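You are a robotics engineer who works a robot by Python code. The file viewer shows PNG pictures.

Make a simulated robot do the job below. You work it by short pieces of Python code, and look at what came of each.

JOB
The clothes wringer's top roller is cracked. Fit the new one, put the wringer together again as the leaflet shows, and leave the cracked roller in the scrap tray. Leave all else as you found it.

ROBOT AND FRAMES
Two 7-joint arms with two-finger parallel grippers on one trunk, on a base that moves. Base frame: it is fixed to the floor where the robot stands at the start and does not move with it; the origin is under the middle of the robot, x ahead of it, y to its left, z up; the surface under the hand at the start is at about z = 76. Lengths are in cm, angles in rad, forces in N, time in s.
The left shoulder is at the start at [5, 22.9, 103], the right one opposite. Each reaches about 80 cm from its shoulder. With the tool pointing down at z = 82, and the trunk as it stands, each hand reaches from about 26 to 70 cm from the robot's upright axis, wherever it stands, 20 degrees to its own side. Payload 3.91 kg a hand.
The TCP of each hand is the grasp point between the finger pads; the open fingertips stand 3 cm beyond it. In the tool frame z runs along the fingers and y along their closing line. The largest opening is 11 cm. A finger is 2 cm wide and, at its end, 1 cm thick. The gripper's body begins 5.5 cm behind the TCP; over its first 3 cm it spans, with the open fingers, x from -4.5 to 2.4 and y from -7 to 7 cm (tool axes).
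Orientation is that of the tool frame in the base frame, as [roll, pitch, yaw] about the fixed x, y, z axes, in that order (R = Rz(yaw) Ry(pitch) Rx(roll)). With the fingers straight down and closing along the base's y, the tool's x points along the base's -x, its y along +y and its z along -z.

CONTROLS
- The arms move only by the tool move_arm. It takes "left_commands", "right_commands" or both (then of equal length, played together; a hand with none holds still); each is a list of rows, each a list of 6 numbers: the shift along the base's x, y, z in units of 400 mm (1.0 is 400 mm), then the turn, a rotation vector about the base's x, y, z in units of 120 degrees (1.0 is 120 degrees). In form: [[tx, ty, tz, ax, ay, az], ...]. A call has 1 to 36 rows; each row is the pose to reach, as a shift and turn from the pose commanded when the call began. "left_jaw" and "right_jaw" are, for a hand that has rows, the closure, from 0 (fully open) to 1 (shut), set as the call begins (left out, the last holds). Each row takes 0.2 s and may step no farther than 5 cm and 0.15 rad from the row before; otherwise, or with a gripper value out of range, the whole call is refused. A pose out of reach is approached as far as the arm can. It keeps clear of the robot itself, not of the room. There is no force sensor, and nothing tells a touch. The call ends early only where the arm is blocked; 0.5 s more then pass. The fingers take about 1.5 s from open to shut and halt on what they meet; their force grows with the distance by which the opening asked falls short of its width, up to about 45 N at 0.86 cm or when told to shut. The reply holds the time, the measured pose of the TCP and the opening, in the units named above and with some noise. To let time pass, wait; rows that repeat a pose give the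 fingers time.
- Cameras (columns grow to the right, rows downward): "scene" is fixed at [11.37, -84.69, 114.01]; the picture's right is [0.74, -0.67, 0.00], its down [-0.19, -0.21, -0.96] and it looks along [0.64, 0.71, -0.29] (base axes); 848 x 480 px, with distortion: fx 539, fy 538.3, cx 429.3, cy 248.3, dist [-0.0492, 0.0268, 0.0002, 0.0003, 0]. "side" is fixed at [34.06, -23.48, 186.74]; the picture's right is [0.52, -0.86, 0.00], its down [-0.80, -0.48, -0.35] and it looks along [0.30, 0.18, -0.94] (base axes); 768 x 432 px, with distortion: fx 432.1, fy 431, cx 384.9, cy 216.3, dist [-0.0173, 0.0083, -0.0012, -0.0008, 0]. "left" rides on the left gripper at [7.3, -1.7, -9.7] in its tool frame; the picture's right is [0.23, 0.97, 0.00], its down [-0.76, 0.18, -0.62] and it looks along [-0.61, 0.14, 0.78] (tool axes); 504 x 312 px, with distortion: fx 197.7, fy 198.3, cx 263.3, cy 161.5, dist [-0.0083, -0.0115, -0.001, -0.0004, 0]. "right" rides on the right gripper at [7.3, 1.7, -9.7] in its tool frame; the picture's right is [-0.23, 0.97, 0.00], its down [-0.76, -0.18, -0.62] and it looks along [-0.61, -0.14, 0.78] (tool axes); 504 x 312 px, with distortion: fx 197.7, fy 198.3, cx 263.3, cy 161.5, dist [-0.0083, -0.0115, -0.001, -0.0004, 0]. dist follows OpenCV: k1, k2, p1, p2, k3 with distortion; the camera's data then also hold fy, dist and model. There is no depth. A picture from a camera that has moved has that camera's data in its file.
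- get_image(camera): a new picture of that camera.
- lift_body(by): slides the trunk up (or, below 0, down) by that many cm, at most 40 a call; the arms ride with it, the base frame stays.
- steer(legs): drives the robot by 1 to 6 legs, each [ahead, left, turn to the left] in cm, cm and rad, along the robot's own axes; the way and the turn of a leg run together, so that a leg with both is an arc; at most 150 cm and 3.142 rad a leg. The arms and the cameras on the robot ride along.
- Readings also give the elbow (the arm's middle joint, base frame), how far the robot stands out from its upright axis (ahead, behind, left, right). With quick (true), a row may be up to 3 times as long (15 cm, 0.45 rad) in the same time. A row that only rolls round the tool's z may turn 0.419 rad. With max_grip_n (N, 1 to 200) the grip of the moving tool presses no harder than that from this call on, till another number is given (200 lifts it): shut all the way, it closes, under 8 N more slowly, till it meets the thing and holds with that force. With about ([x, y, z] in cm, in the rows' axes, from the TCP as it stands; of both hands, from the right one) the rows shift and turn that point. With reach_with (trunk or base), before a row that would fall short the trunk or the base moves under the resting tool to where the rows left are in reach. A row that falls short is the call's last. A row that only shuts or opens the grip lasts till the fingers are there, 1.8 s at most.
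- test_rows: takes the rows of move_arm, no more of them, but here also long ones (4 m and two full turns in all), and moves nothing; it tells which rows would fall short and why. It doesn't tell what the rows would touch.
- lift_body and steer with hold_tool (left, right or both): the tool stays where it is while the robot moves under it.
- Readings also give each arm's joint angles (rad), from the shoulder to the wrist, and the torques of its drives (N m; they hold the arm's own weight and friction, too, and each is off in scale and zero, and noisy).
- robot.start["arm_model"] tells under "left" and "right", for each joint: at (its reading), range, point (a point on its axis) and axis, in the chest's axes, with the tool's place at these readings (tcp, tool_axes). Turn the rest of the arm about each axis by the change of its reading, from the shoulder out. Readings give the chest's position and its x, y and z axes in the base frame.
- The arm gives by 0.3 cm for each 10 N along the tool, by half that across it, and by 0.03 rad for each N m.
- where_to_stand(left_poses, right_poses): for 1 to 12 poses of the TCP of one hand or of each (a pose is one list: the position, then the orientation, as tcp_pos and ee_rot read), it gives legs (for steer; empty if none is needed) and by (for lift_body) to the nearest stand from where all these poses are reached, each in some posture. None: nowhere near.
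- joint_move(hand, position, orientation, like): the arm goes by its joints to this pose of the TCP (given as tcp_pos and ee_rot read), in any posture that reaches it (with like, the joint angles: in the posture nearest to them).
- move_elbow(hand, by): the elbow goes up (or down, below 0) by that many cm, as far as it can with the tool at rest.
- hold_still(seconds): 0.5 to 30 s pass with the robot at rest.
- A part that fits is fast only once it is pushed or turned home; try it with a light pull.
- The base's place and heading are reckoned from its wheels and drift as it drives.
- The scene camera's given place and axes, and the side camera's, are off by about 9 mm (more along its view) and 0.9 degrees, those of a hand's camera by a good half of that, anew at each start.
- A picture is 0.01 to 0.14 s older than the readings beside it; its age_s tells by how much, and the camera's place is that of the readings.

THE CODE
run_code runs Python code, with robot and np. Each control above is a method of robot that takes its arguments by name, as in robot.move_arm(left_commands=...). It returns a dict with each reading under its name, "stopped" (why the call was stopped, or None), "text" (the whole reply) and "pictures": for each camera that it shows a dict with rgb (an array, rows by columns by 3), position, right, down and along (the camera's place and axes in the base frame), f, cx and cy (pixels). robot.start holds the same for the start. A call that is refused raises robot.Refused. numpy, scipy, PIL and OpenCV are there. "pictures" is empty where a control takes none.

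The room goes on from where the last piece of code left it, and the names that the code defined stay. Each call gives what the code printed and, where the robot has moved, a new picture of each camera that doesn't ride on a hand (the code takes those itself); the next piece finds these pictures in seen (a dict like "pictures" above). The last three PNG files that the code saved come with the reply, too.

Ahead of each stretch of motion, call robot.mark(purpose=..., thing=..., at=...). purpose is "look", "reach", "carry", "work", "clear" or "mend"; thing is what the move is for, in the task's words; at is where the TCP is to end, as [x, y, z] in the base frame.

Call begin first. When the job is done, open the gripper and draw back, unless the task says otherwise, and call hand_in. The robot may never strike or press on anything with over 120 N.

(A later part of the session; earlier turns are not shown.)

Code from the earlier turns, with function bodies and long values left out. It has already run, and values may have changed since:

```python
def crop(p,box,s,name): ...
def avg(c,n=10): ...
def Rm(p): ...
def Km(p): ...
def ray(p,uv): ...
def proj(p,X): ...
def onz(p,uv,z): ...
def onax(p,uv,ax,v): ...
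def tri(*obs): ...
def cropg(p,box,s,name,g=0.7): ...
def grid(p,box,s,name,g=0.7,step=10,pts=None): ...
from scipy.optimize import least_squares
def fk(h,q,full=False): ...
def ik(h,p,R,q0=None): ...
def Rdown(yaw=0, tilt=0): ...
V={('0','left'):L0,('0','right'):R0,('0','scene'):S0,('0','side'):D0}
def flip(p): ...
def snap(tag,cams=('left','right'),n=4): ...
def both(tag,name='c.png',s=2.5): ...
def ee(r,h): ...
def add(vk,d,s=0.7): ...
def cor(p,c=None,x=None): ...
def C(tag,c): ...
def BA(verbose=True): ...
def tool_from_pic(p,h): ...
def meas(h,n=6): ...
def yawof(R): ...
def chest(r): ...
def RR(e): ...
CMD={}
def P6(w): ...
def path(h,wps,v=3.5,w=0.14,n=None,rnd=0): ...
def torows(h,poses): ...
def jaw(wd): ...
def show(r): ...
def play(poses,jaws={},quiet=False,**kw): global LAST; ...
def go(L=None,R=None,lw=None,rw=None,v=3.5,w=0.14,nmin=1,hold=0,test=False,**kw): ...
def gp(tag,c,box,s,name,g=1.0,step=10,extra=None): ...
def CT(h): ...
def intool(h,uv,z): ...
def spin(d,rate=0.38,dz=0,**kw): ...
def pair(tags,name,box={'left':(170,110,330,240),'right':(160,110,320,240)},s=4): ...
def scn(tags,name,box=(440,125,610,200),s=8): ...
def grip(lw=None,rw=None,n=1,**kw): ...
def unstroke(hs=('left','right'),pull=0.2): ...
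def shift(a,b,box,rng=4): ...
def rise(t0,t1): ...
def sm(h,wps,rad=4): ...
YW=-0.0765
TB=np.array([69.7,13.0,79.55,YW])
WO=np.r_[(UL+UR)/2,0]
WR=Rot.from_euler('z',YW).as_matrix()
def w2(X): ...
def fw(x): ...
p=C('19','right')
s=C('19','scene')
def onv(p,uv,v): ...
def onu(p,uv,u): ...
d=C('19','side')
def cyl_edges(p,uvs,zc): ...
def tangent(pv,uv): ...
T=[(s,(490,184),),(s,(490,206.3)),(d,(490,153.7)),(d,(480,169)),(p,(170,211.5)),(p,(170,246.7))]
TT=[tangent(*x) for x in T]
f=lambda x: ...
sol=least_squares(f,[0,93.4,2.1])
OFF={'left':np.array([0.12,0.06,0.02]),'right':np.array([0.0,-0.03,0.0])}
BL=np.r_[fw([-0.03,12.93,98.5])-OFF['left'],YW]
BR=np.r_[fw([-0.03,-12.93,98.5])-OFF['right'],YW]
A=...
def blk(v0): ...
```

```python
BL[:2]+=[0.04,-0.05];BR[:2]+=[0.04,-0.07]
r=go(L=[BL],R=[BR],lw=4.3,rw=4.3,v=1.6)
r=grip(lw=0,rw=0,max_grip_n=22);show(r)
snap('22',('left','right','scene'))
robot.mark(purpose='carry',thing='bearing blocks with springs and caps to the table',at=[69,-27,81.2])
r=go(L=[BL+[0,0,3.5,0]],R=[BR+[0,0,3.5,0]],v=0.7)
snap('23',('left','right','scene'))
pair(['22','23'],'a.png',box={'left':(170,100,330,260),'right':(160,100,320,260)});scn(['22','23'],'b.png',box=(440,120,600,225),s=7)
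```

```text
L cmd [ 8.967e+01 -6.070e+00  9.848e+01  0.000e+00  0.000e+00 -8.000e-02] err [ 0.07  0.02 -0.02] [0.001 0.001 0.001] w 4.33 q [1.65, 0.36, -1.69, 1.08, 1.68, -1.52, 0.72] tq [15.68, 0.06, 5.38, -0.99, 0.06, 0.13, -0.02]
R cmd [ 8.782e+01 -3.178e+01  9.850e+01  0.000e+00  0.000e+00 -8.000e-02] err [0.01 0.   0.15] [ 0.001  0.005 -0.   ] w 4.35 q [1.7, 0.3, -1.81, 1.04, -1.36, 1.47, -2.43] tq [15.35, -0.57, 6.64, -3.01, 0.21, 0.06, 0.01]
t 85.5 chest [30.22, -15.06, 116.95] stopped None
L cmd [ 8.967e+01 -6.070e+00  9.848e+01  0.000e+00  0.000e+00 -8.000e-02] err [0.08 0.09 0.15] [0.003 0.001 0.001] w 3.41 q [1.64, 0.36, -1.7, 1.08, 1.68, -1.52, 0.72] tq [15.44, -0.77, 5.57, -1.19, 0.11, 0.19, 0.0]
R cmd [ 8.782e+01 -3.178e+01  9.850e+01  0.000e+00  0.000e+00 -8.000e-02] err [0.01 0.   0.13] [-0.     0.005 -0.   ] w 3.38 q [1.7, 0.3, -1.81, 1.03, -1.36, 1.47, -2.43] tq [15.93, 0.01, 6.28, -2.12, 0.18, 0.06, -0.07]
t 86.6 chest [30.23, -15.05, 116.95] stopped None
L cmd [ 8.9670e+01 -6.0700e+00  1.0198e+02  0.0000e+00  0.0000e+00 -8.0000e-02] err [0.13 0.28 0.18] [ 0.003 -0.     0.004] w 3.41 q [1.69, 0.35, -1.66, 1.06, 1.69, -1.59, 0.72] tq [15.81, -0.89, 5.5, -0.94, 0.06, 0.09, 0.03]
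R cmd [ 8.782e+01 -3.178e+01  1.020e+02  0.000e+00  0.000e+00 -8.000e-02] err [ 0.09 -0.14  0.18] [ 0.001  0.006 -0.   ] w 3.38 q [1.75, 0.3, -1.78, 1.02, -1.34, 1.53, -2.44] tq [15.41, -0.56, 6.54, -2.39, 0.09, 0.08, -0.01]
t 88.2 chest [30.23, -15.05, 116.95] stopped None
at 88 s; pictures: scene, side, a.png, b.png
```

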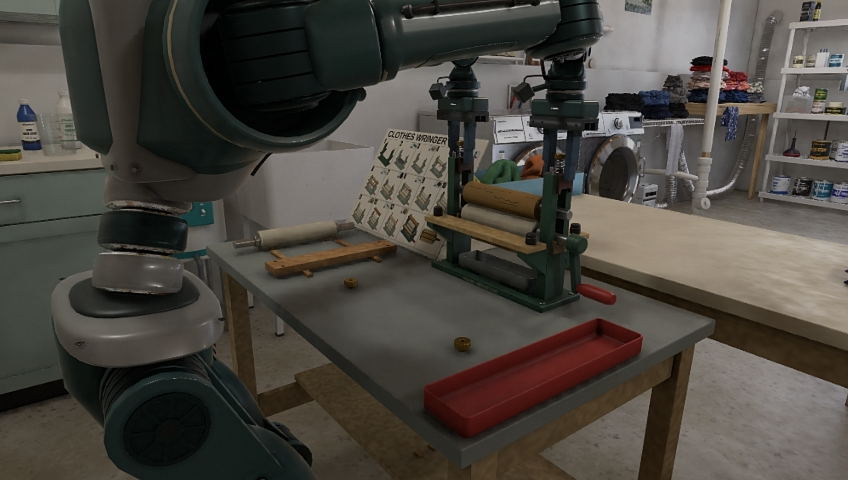

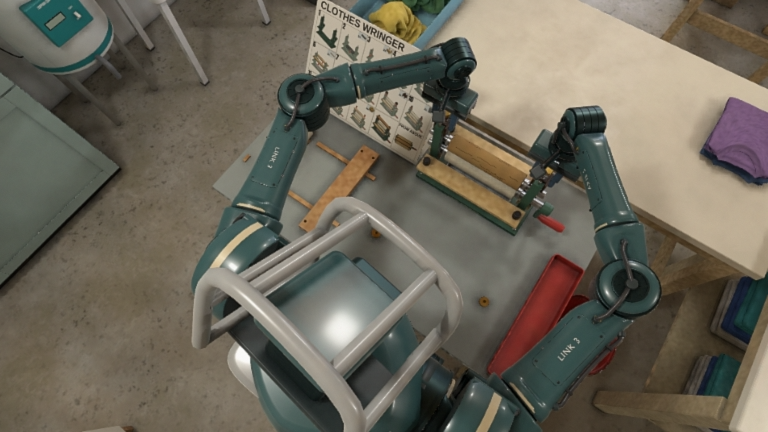

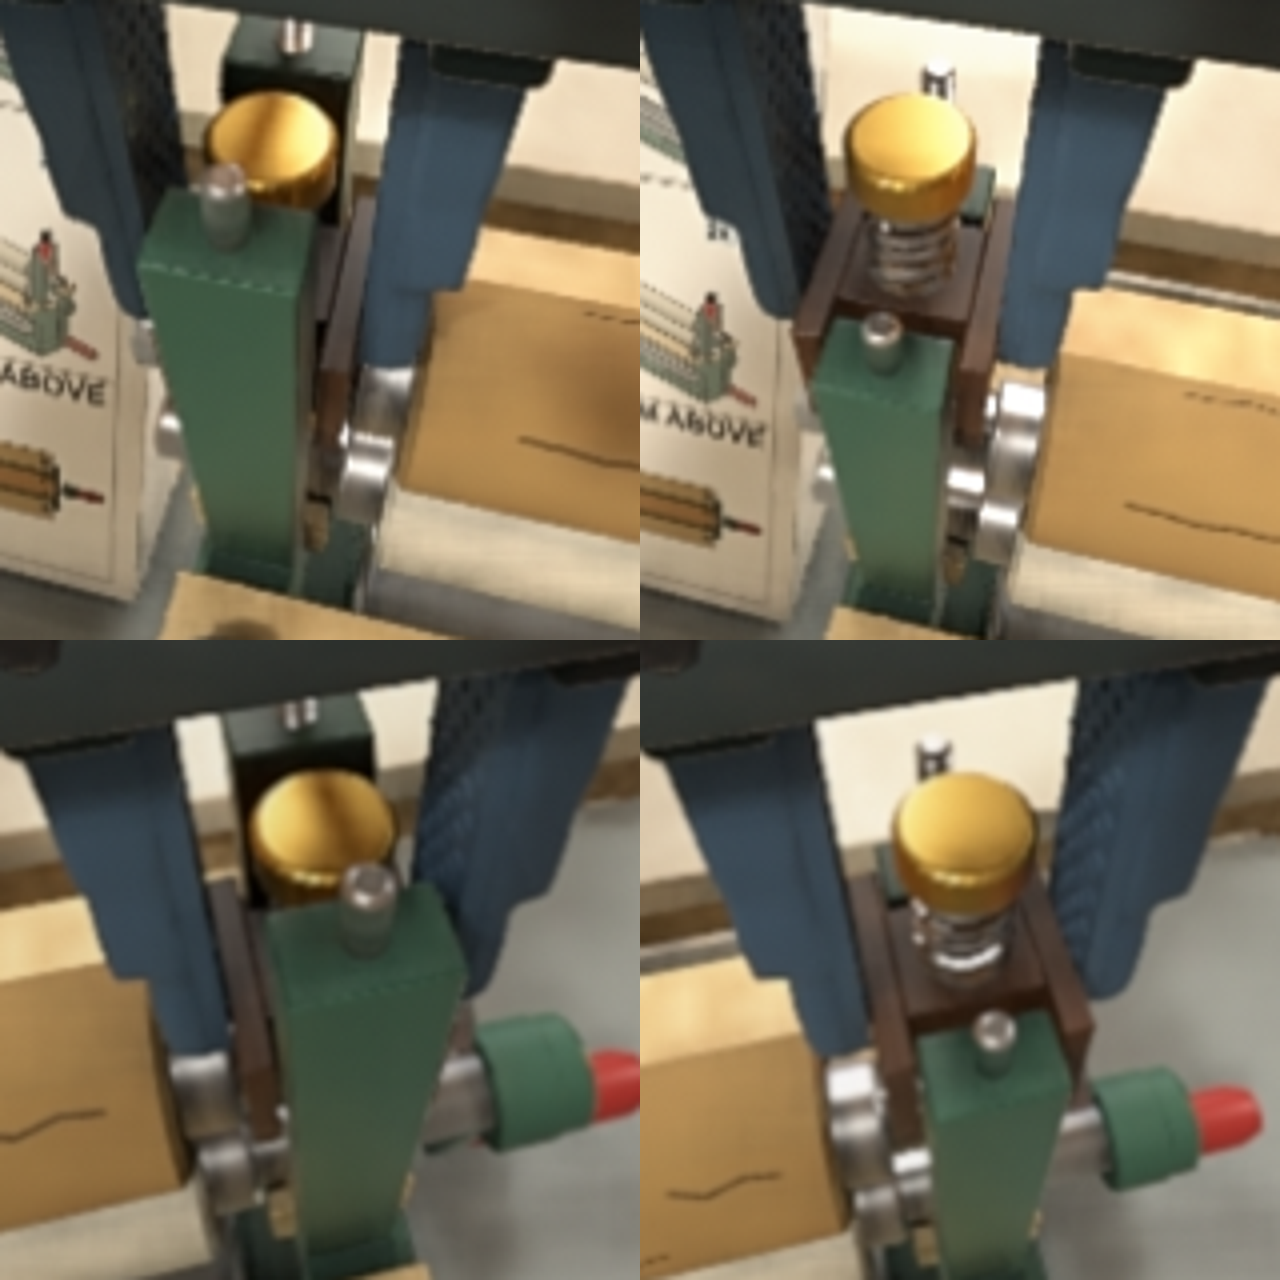

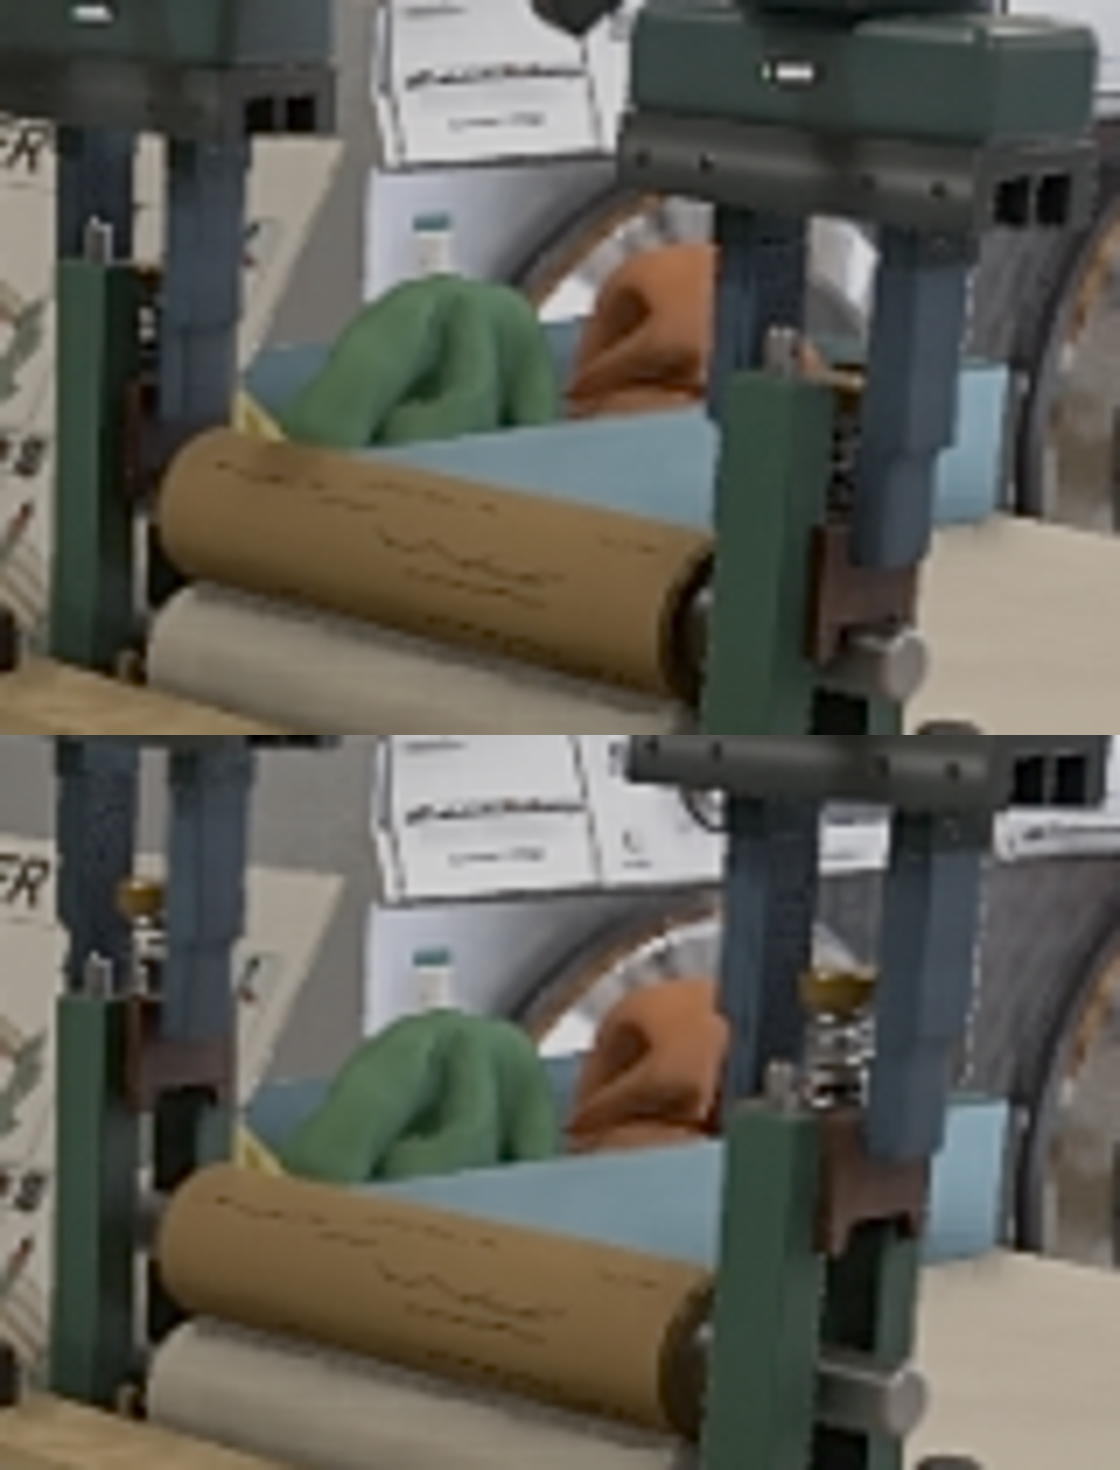

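```python
r=go(L=[BL+[0,0,7.3,0]],R=[BR+[0,0,7.3,0]],v=0.9,quiet=True)
snap('24',('left','right','scene'))
TS={'left':np.array([70.5,-10.0,81.35,YW]),'right':np.array([69.0,-27.0,81.35,YW])}
def smooth_go(W,n,**kw):
    # minimum-jerk timing along the rounded path
    poses={}
    for h,wps in W.items():
        pts=np.array([CMD[h]]+[P6(x) for x in wps]);s=np.r_[0,np.cumsum(np.linalg.norm(np.diff(pts[:,:3],axis=0),axis=1)+20*np.linalg.norm(np.diff(pts[:,3:],axis=0),axis=1)+1e-6)]
        t=np.arange(1,n+1)/n;u=0.5*(t-np.sin(2*np.pi*t)/(2*np.pi))+0.5*(3*t**2-2*t**3)
        poses[h]=np.array([[np.interp(x*s[-1],s,pts[:,k]) for k in range(6)] for x in u])
    return play(poses,**kw)
W={h:sm(h,[[B[0],B[1],109.5,YW],[77,(B[1]+2*TS[h][1])/3,108,YW],[*TS[h][:2],95,YW],[*TS[h][:2],82.0,YW]],rad=6) for h,B in(('left',BL),('right',BR))}
r=smooth_go(W,30)
snap('25',('left','right','scene'))
pair(['24','25'],'a.png',box={'left':(170,100,330,260),'right':(160,100,320,260)});scn(['24'],'b.png',box=(440,100,600,205),s=8);scn(['25'],'c.png',box=(350,240,520,350),s=7)
```

```text
L cmd [ 7.05e+01 -1.00e+01  8.20e+01  0.00e+00  0.00e+00 -8.00e-02] err [ 0.02 -0.09  0.04] [0.003 0.003 0.004] w 3.41 q [1.46, 0.47, -1.92, 1.82, 1.37, -1.21, 1.41] tq [12.02, -0.63, 5.75, 0.37, 0.03, 0.17, -0.02]
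R cmd [ 6.9e+01 -2.7e+01  8.2e+01  0.0e+00  0.0e+00 -8.0e-02] err [0.01 0.   0.06] [-0.     0.005 -0.   ] w 3.38 q [1.56, 0.46, -2.04, 1.84, -1.71, 1.11, -1.73] tq [12.16, 0.25, 6.94, 0.06, 0.13, 0.01, 0.0]
t 96.0 chest [30.19, -14.98, 115.85] stopped None
at 96 s; pictures: scene, side, a.png, b.png, c.png
```

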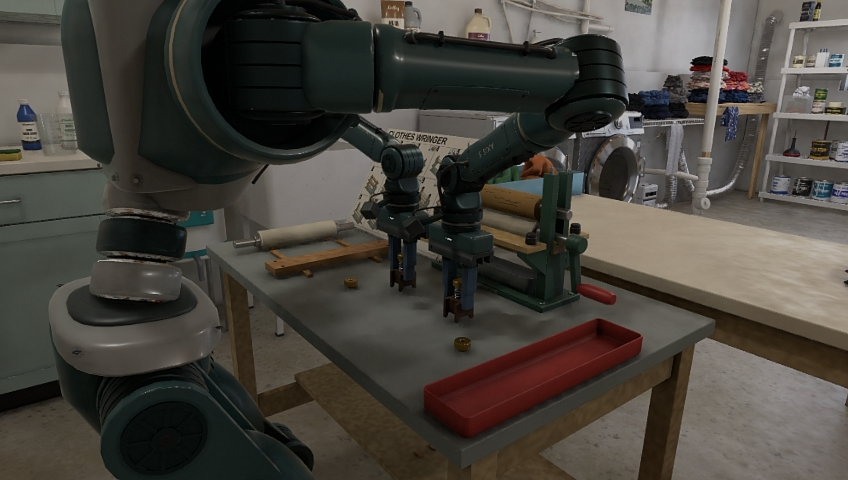

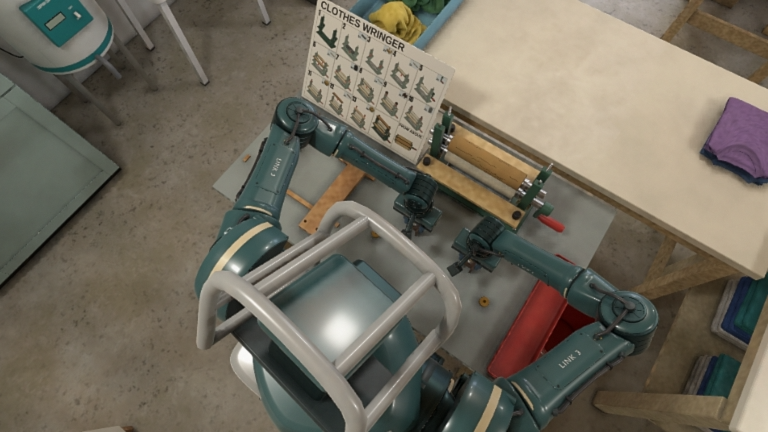

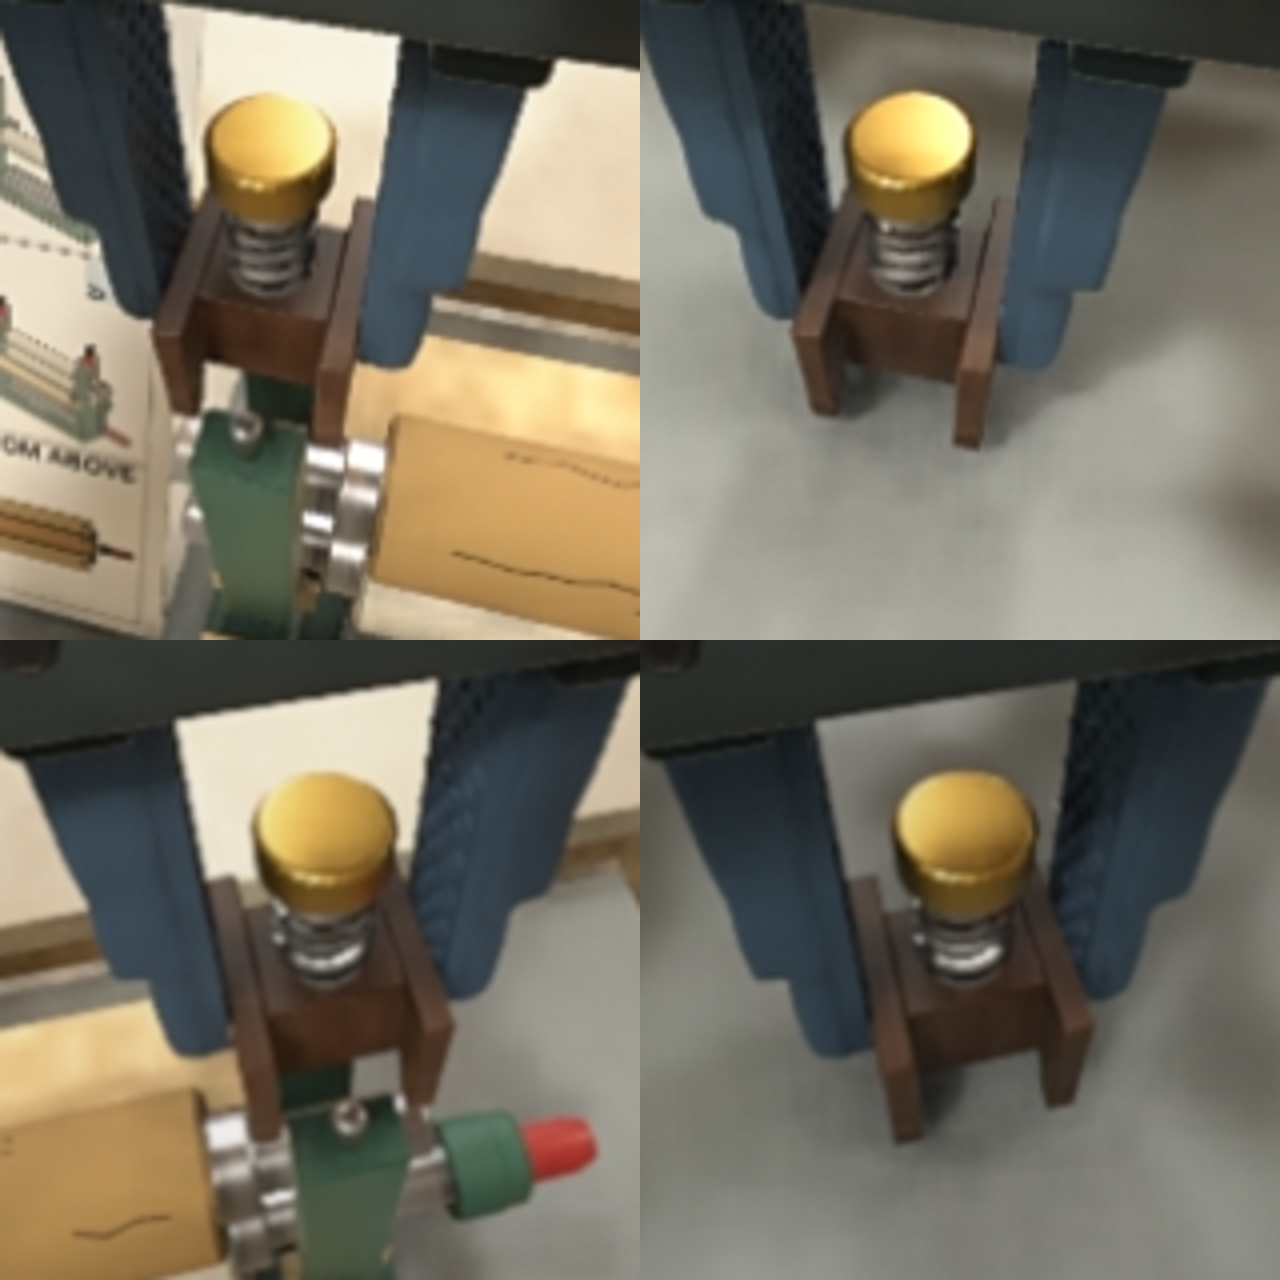

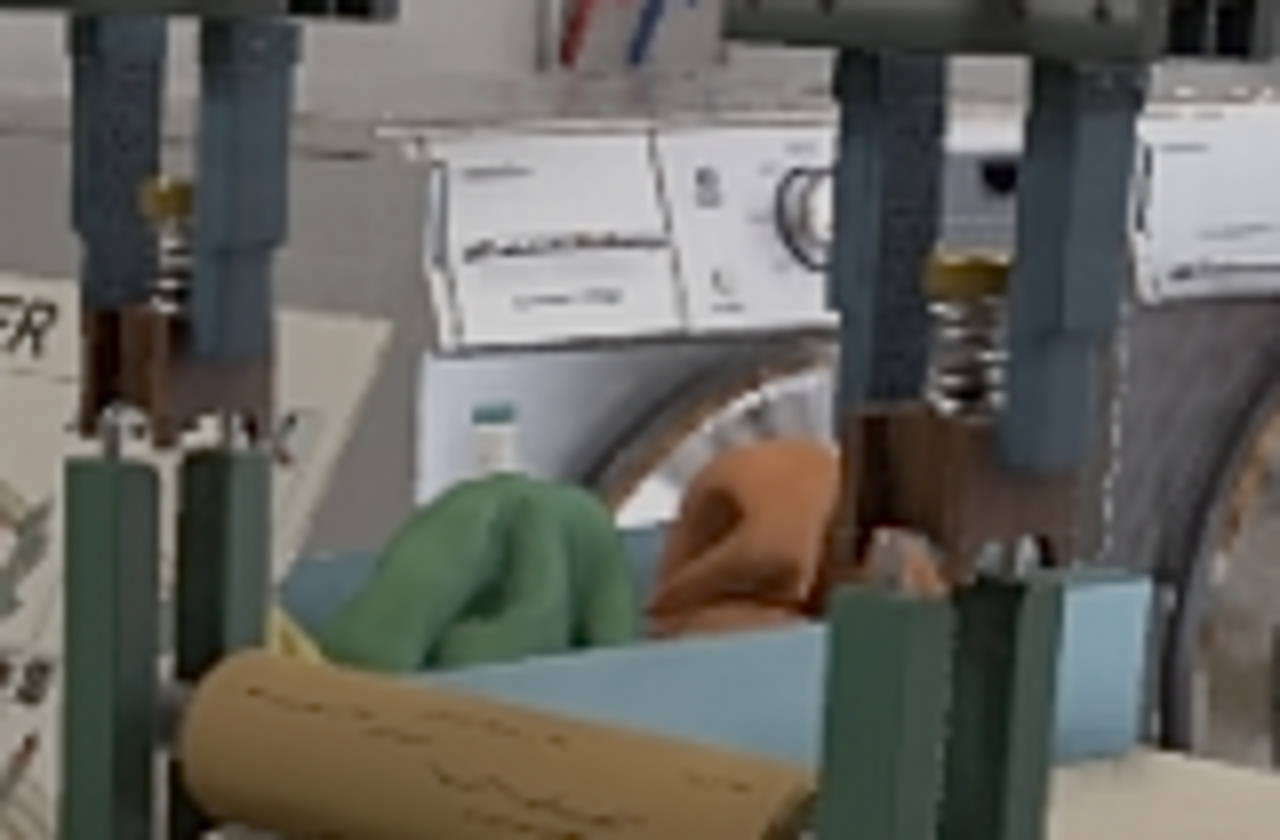

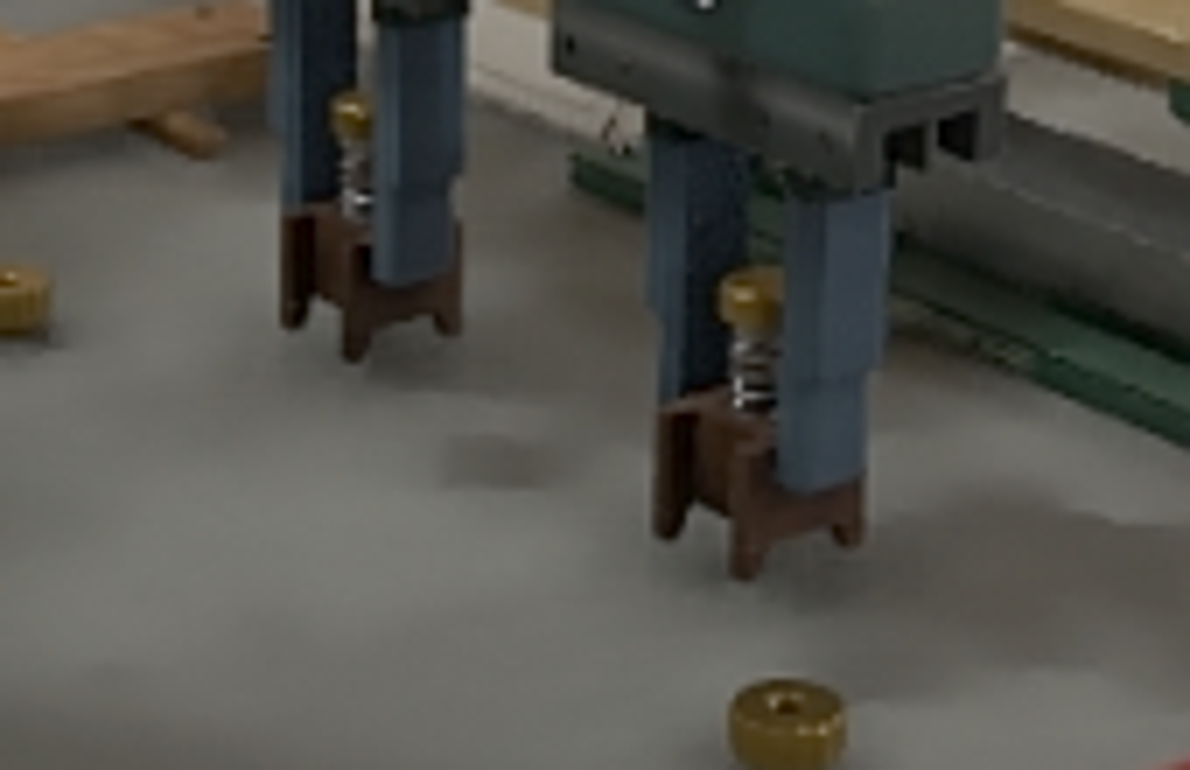

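```python
for h,top,bot in(('left',(170+(977-640)/4-.5,100+370/4-.5),(170+(966-640)/4-.5,100+447/4-.5)),('right',(160+(900-640)/4-.5,100+(1072-640)/4-.5),(160+(907-640)/4-.5,100+(1141-640)/4-.5))):
    a=intool(h,top,1.95);print(h,a.round(2),onax(CT(h),bot,0,a[0]).round(2))
r=go(L=[TS['left']],R=[TS['right']],v=0.3)
snap('26',('left','right','scene'))
pair(['25','26'],'a.png',box={'left':(170,100,330,260),'right':(160,100,320,260)})
```

```text
left [ 1.71 -1.49  1.95] [ 1.71 -1.45  5.26]
right [1.89 1.42 1.95] [1.89 1.49 4.99]
L cmd [ 7.050e+01 -1.000e+01  8.135e+01  0.000e+00  0.000e+00 -8.000e-02] err [0.18 0.15 0.1 ] [0.003 0.001 0.004] w 3.41 q [1.45, 0.47, -1.93, 1.81, 1.36, -1.2, 1.4] tq [11.96, -0.56, 5.68, 0.5, -0.03, 0.18, 0.0]
R cmd [ 6.900e+01 -2.700e+01  8.135e+01  0.000e+00  0.000e+00 -8.000e-02] err [ 0.01 -0.11  0.09] [-0.     0.005 -0.   ] w 3.38 q [1.55, 0.45, -2.05, 1.83, -1.72, 1.1, -1.73] tq [11.88, -0.44, 7.12, 0.04, 0.13, -0.04, 0.01]
t 97.0 chest [30.19, -14.97, 115.85] stopped None
at 97 s; pictures: scene, side, a.png
```

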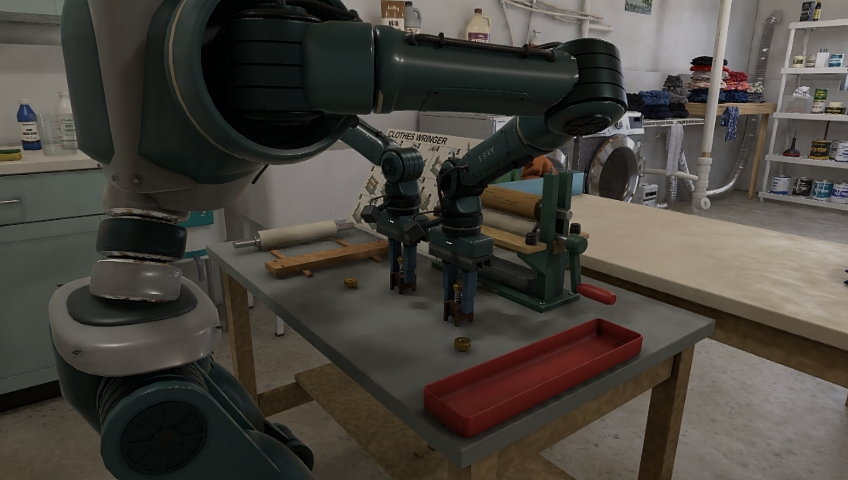

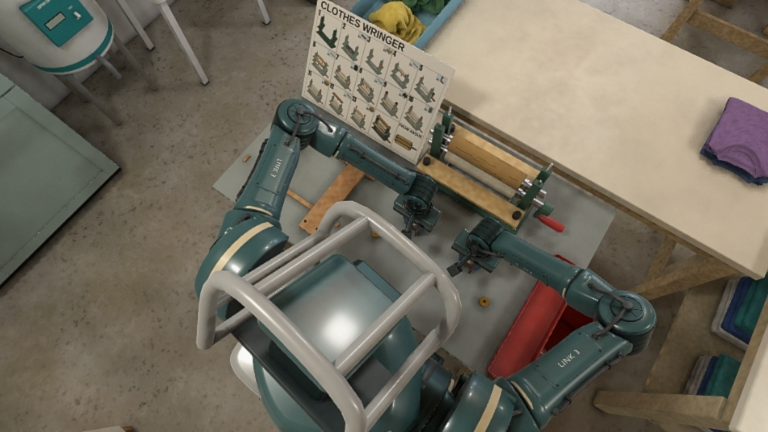

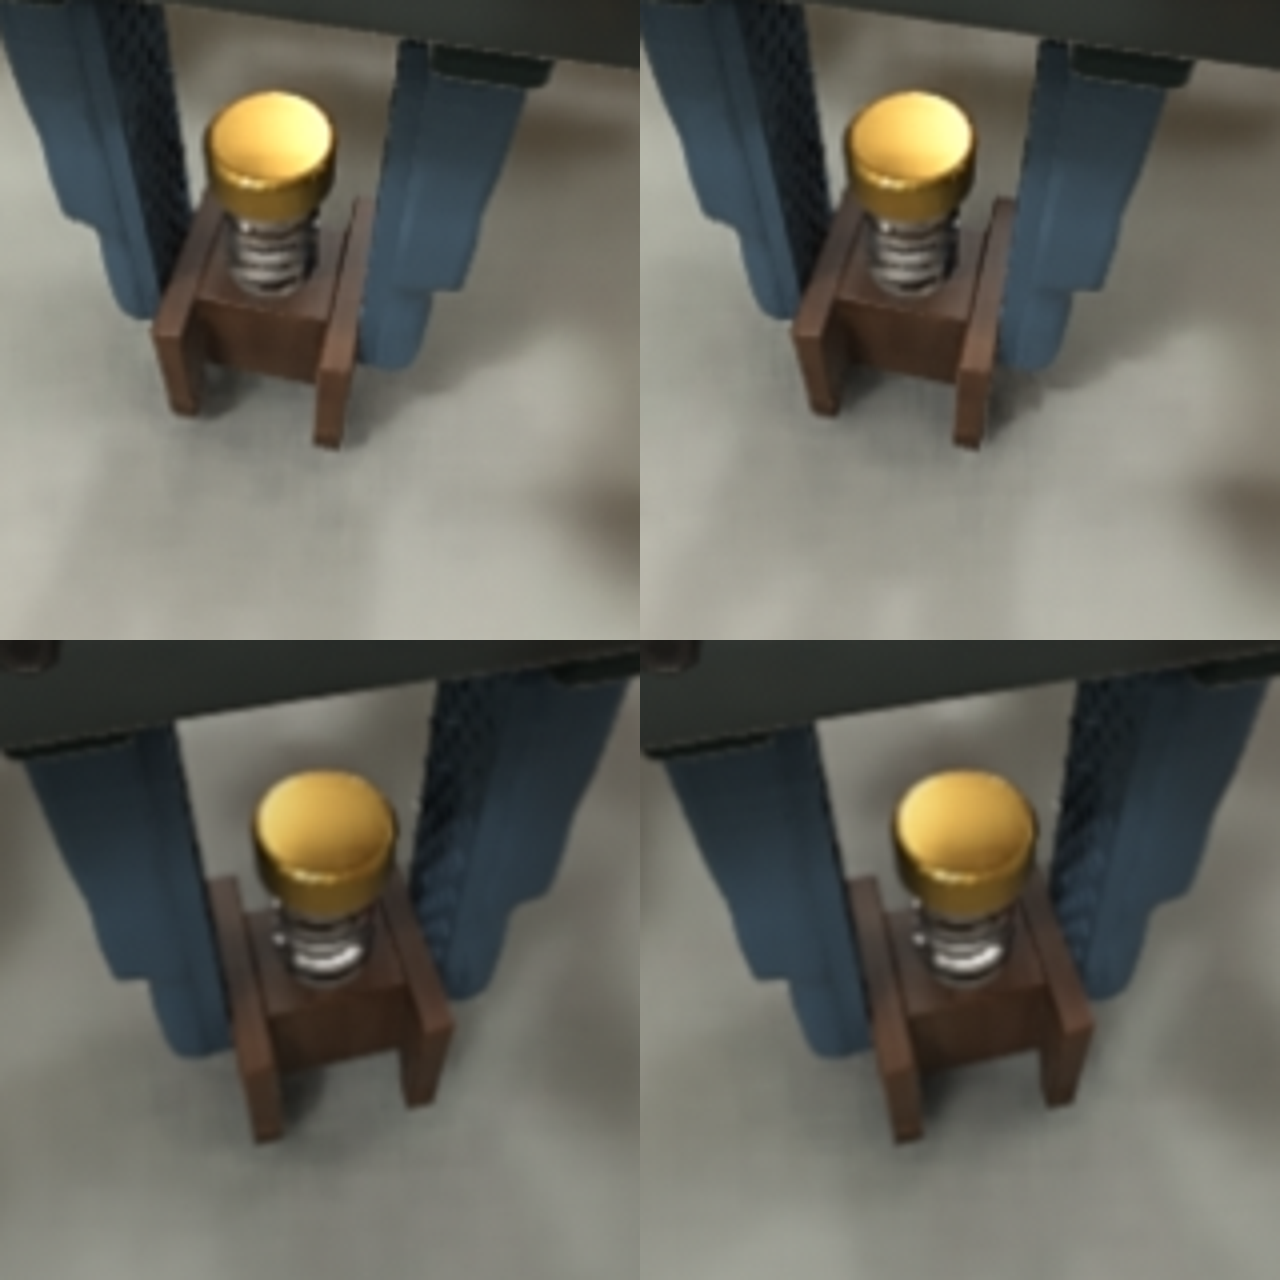

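```python
for h in TS: TS[h][2]-=0.16
r=go(L=[TS['left']],R=[TS['right']],v=0.3)
snap('27',('left','right','scene'))
for a,b in(('25','26'),('26','27')):
    print(shift(V[a,'scene'],V[b,'scene'],(388,238,416,280),5)*0.2,shift(V[a,'scene'],V[b,'scene'],(443,262,477,310),5)*0.165)
```

```text
L cmd [ 7.050e+01 -1.000e+01  8.119e+01  0.000e+00  0.000e+00 -8.000e-02] err [0.05 0.04 0.07] [ 0.005 -0.001  0.005] w 3.41 q [1.45, 0.47, -1.93, 1.81, 1.35, -1.2, 1.41] tq [10.65, -0.23, 5.26, 0.17, 0.1, 0.26, -0.04]
R cmd [ 6.900e+01 -2.700e+01  8.119e+01  0.000e+00  0.000e+00 -8.000e-02] err [ 0.03 -0.12  0.22] [ 0.001  0.005 -0.   ] w 3.38 q [1.54, 0.45, -2.05, 1.82, -1.72, 1.1, -1.73] tq [10.73, -0.61, 6.33, -0.52, 0.22, -0.12, -0.06]
t 97.6 chest [30.17, -14.98, 115.86] stopped None
[0.02925438 0.6433558 ] [0.03024932 0.58983913]
[-0.10189774  0.10691381] [0.01949857 0.04290374]
at 98 s; pictures: scene, side
```

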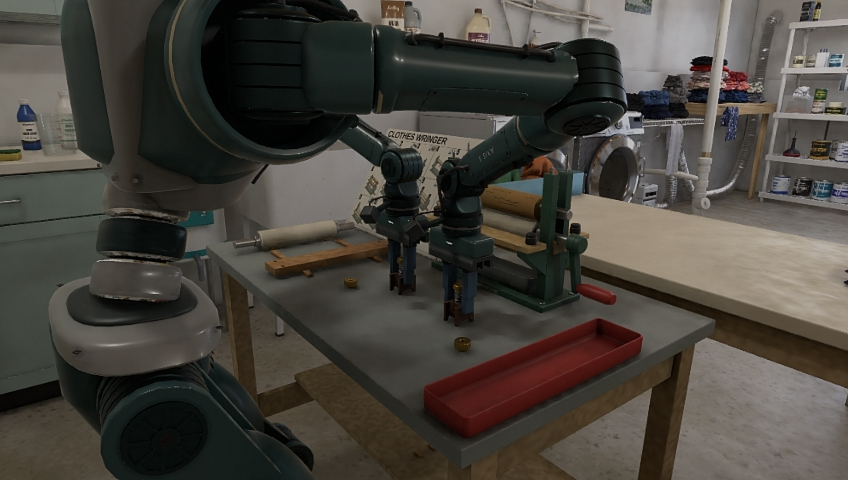

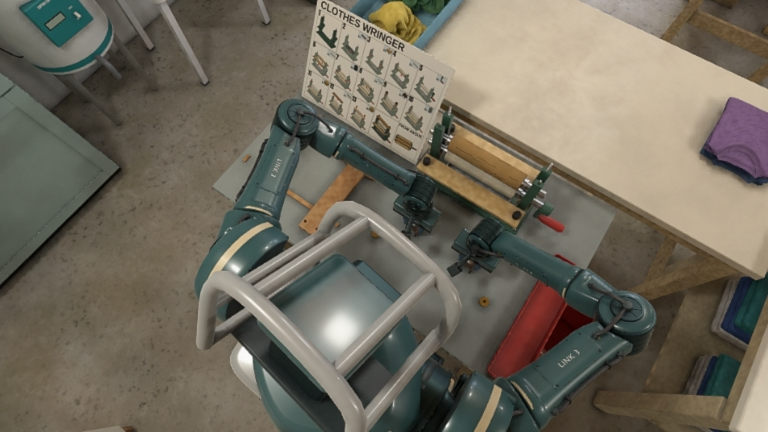

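```python
l2=C('2','left');d0=C('0','side');s0=C('0','scene')
print('ends',tri((l2,(93.3,301.5)),(d0,(248.5,194)),(s0,(234.5,244))),tri((l2,(158,181.5)),(d0,(319.7,114)),(s0,(353,224.5))))
E=[onz(l2,uv,78.2) for uv in[(98.5,270.5),(117.5,275.5),(141,196.5),(156,200.5)]];print(np.round(E,2),np.mean(E,0))
E=[onz(d0,uv,78.2) for uv in[(255.5,173),(269.5,183.3),(299.5,123.5),(313,133)]];print(np.round(E,2),np.mean(E,0))
r3=C('3','right');r16=C('16','right')
grid(V['3','right'],(275,170,490,312),6,'a.png')
for a,b in [((423.5,386),(486,369.5)),((466,418),(517,390.5)),((642,336),(584,270)),((598,317.5),(555,253))]: print('tray',tri((s0,a),(d0,b)))
for uv in[(286.5,217),(300.5,183.5),(474.5,265),(475,302)]: print(onz(r3,uv,79.3).round(2))
```

```text
ends (array([55.72, 33.62, 78.55]), [0.05, 0.14, 0.1]) (array([86.84, 30.88, 78.72]), [0.35, 0.31, 0.04])
[[61.5  35.99 78.2 ]
 [61.31 30.87 78.2 ]
 [81.18 34.3  78.2 ]
 [80.65 29.33 78.2 ]] [71.16035343 32.62072881 78.2       ]
[[62.12 35.96 78.2 ]
 [61.49 30.69 78.2 ]
 [81.7  34.39 78.2 ]
 [80.99 29.17 78.2 ]] [71.57395059 32.5485895  78.2       ]
tray (array([ 47.56, -42.37,  78.95]), [0.28, 0.28])
tray (array([ 46.85, -50.54,  78.97]), [0.14, 0.14])
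tray (array([ 81.47, -53.32,  78.99]), [0.13, 0.13])
tray (array([ 82.08, -45.32,  79.04]), [0.06, 0.06])
[ 82.5  -44.25  79.3 ]
[ 81.85 -53.19  79.3 ]
[ 47.55 -49.96  79.3 ]
[ 48.24 -43.21  79.3 ]
at 98 s; pictures: a.png
```

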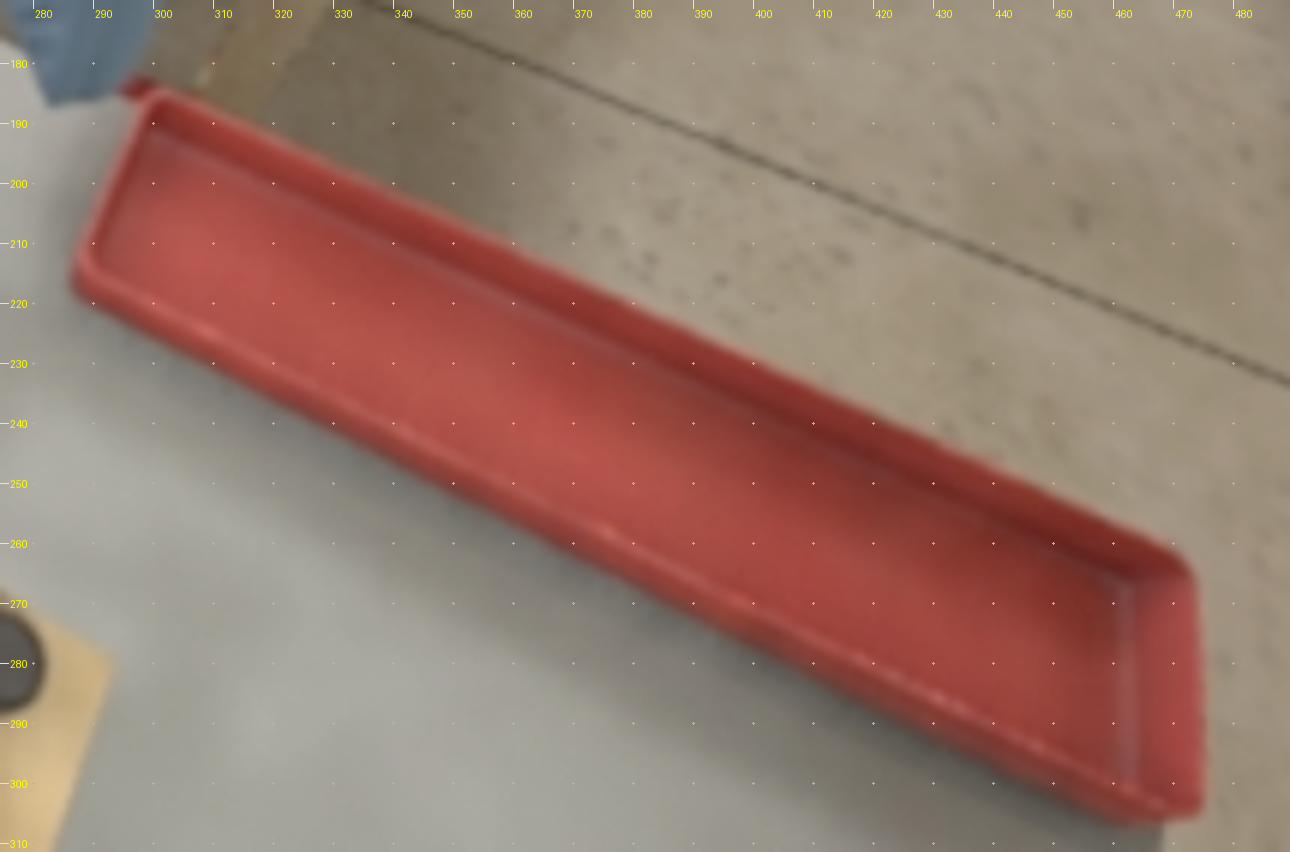

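```python
robot.mark(purpose='clear',thing='bearing blocks',at=[69,-27,88])
grip(lw=5.2,rw=5.2)
snap('28',('left','right','scene'))
r=go(L=[TS['left']+[0,0,6.8,0]],R=[TS['right']+[0,0,6.8,0]],v=2,quiet=True)
OR=np.r_[fw([-0.1,0,95.25]),YW-np.pi/2]
NEW=np.array([71.2,32.3,80.3,-0.083])
robot.mark(purpose='reach',thing='cracked roller (right hand) and new roller (left hand)',at=[float(x) for x in OR[:3]])
A=dict(L=sm('left',[[70.5,-6,92,YW],[71,26,93,-.08],[NEW[0],NEW[1],87,NEW[3]]]),R=sm('right',[[70.5,-26,98,-0.4],[80,-21.5,106,-1.2],[OR[0],OR[1],105,OR[3]],[OR[0],OR[1],100.5,OR[3]]]))
go(**A,test=True)
r=go(**A,lw=7,rw=7,max_grip_n=200)
snap('29',('left','right','scene','side'))
pair(['27','28'],'a.png',box={'left':(170,100,330,260),'right':(160,100,320,260)})
grid(V['29','left'],(130,90,350,312),5.5,'b.png',g=1.3);grid(V['29','right'],(130,90,350,312),5.5,'c.png',g=1)
```

```text
15 every row is in reach
L cmd [ 7.12e+01  3.23e+01  8.70e+01  0.00e+00  0.00e+00 -8.00e-02] err [0.2  0.13 0.06] [-0.003  0.001 -0.001] w 7.01 q [1.52, 1.5, -1.84, 1.67, 1.53, -1.25, 0.17] tq [6.11, 0.81, 5.85, -0.17, -0.05, 0.14, 0.02]
R cmd [ 88.69 -18.84 100.5    0.     0.    -1.65] err [-0.02 -0.06  0.18] [ 0.003  0.002 -0.002] w 7.0 q [1.74, -0.09, -1.86, 0.69, -1.23, 1.51, -0.83] tq [15.05, 1.51, 4.63, -2.65, 0.11, -0.01, 0.08]
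t 103.3 chest [30.12, -15.21, 116.41] stopped None
at 103 s; pictures: scene, side, a.png, b.png, c.png
```

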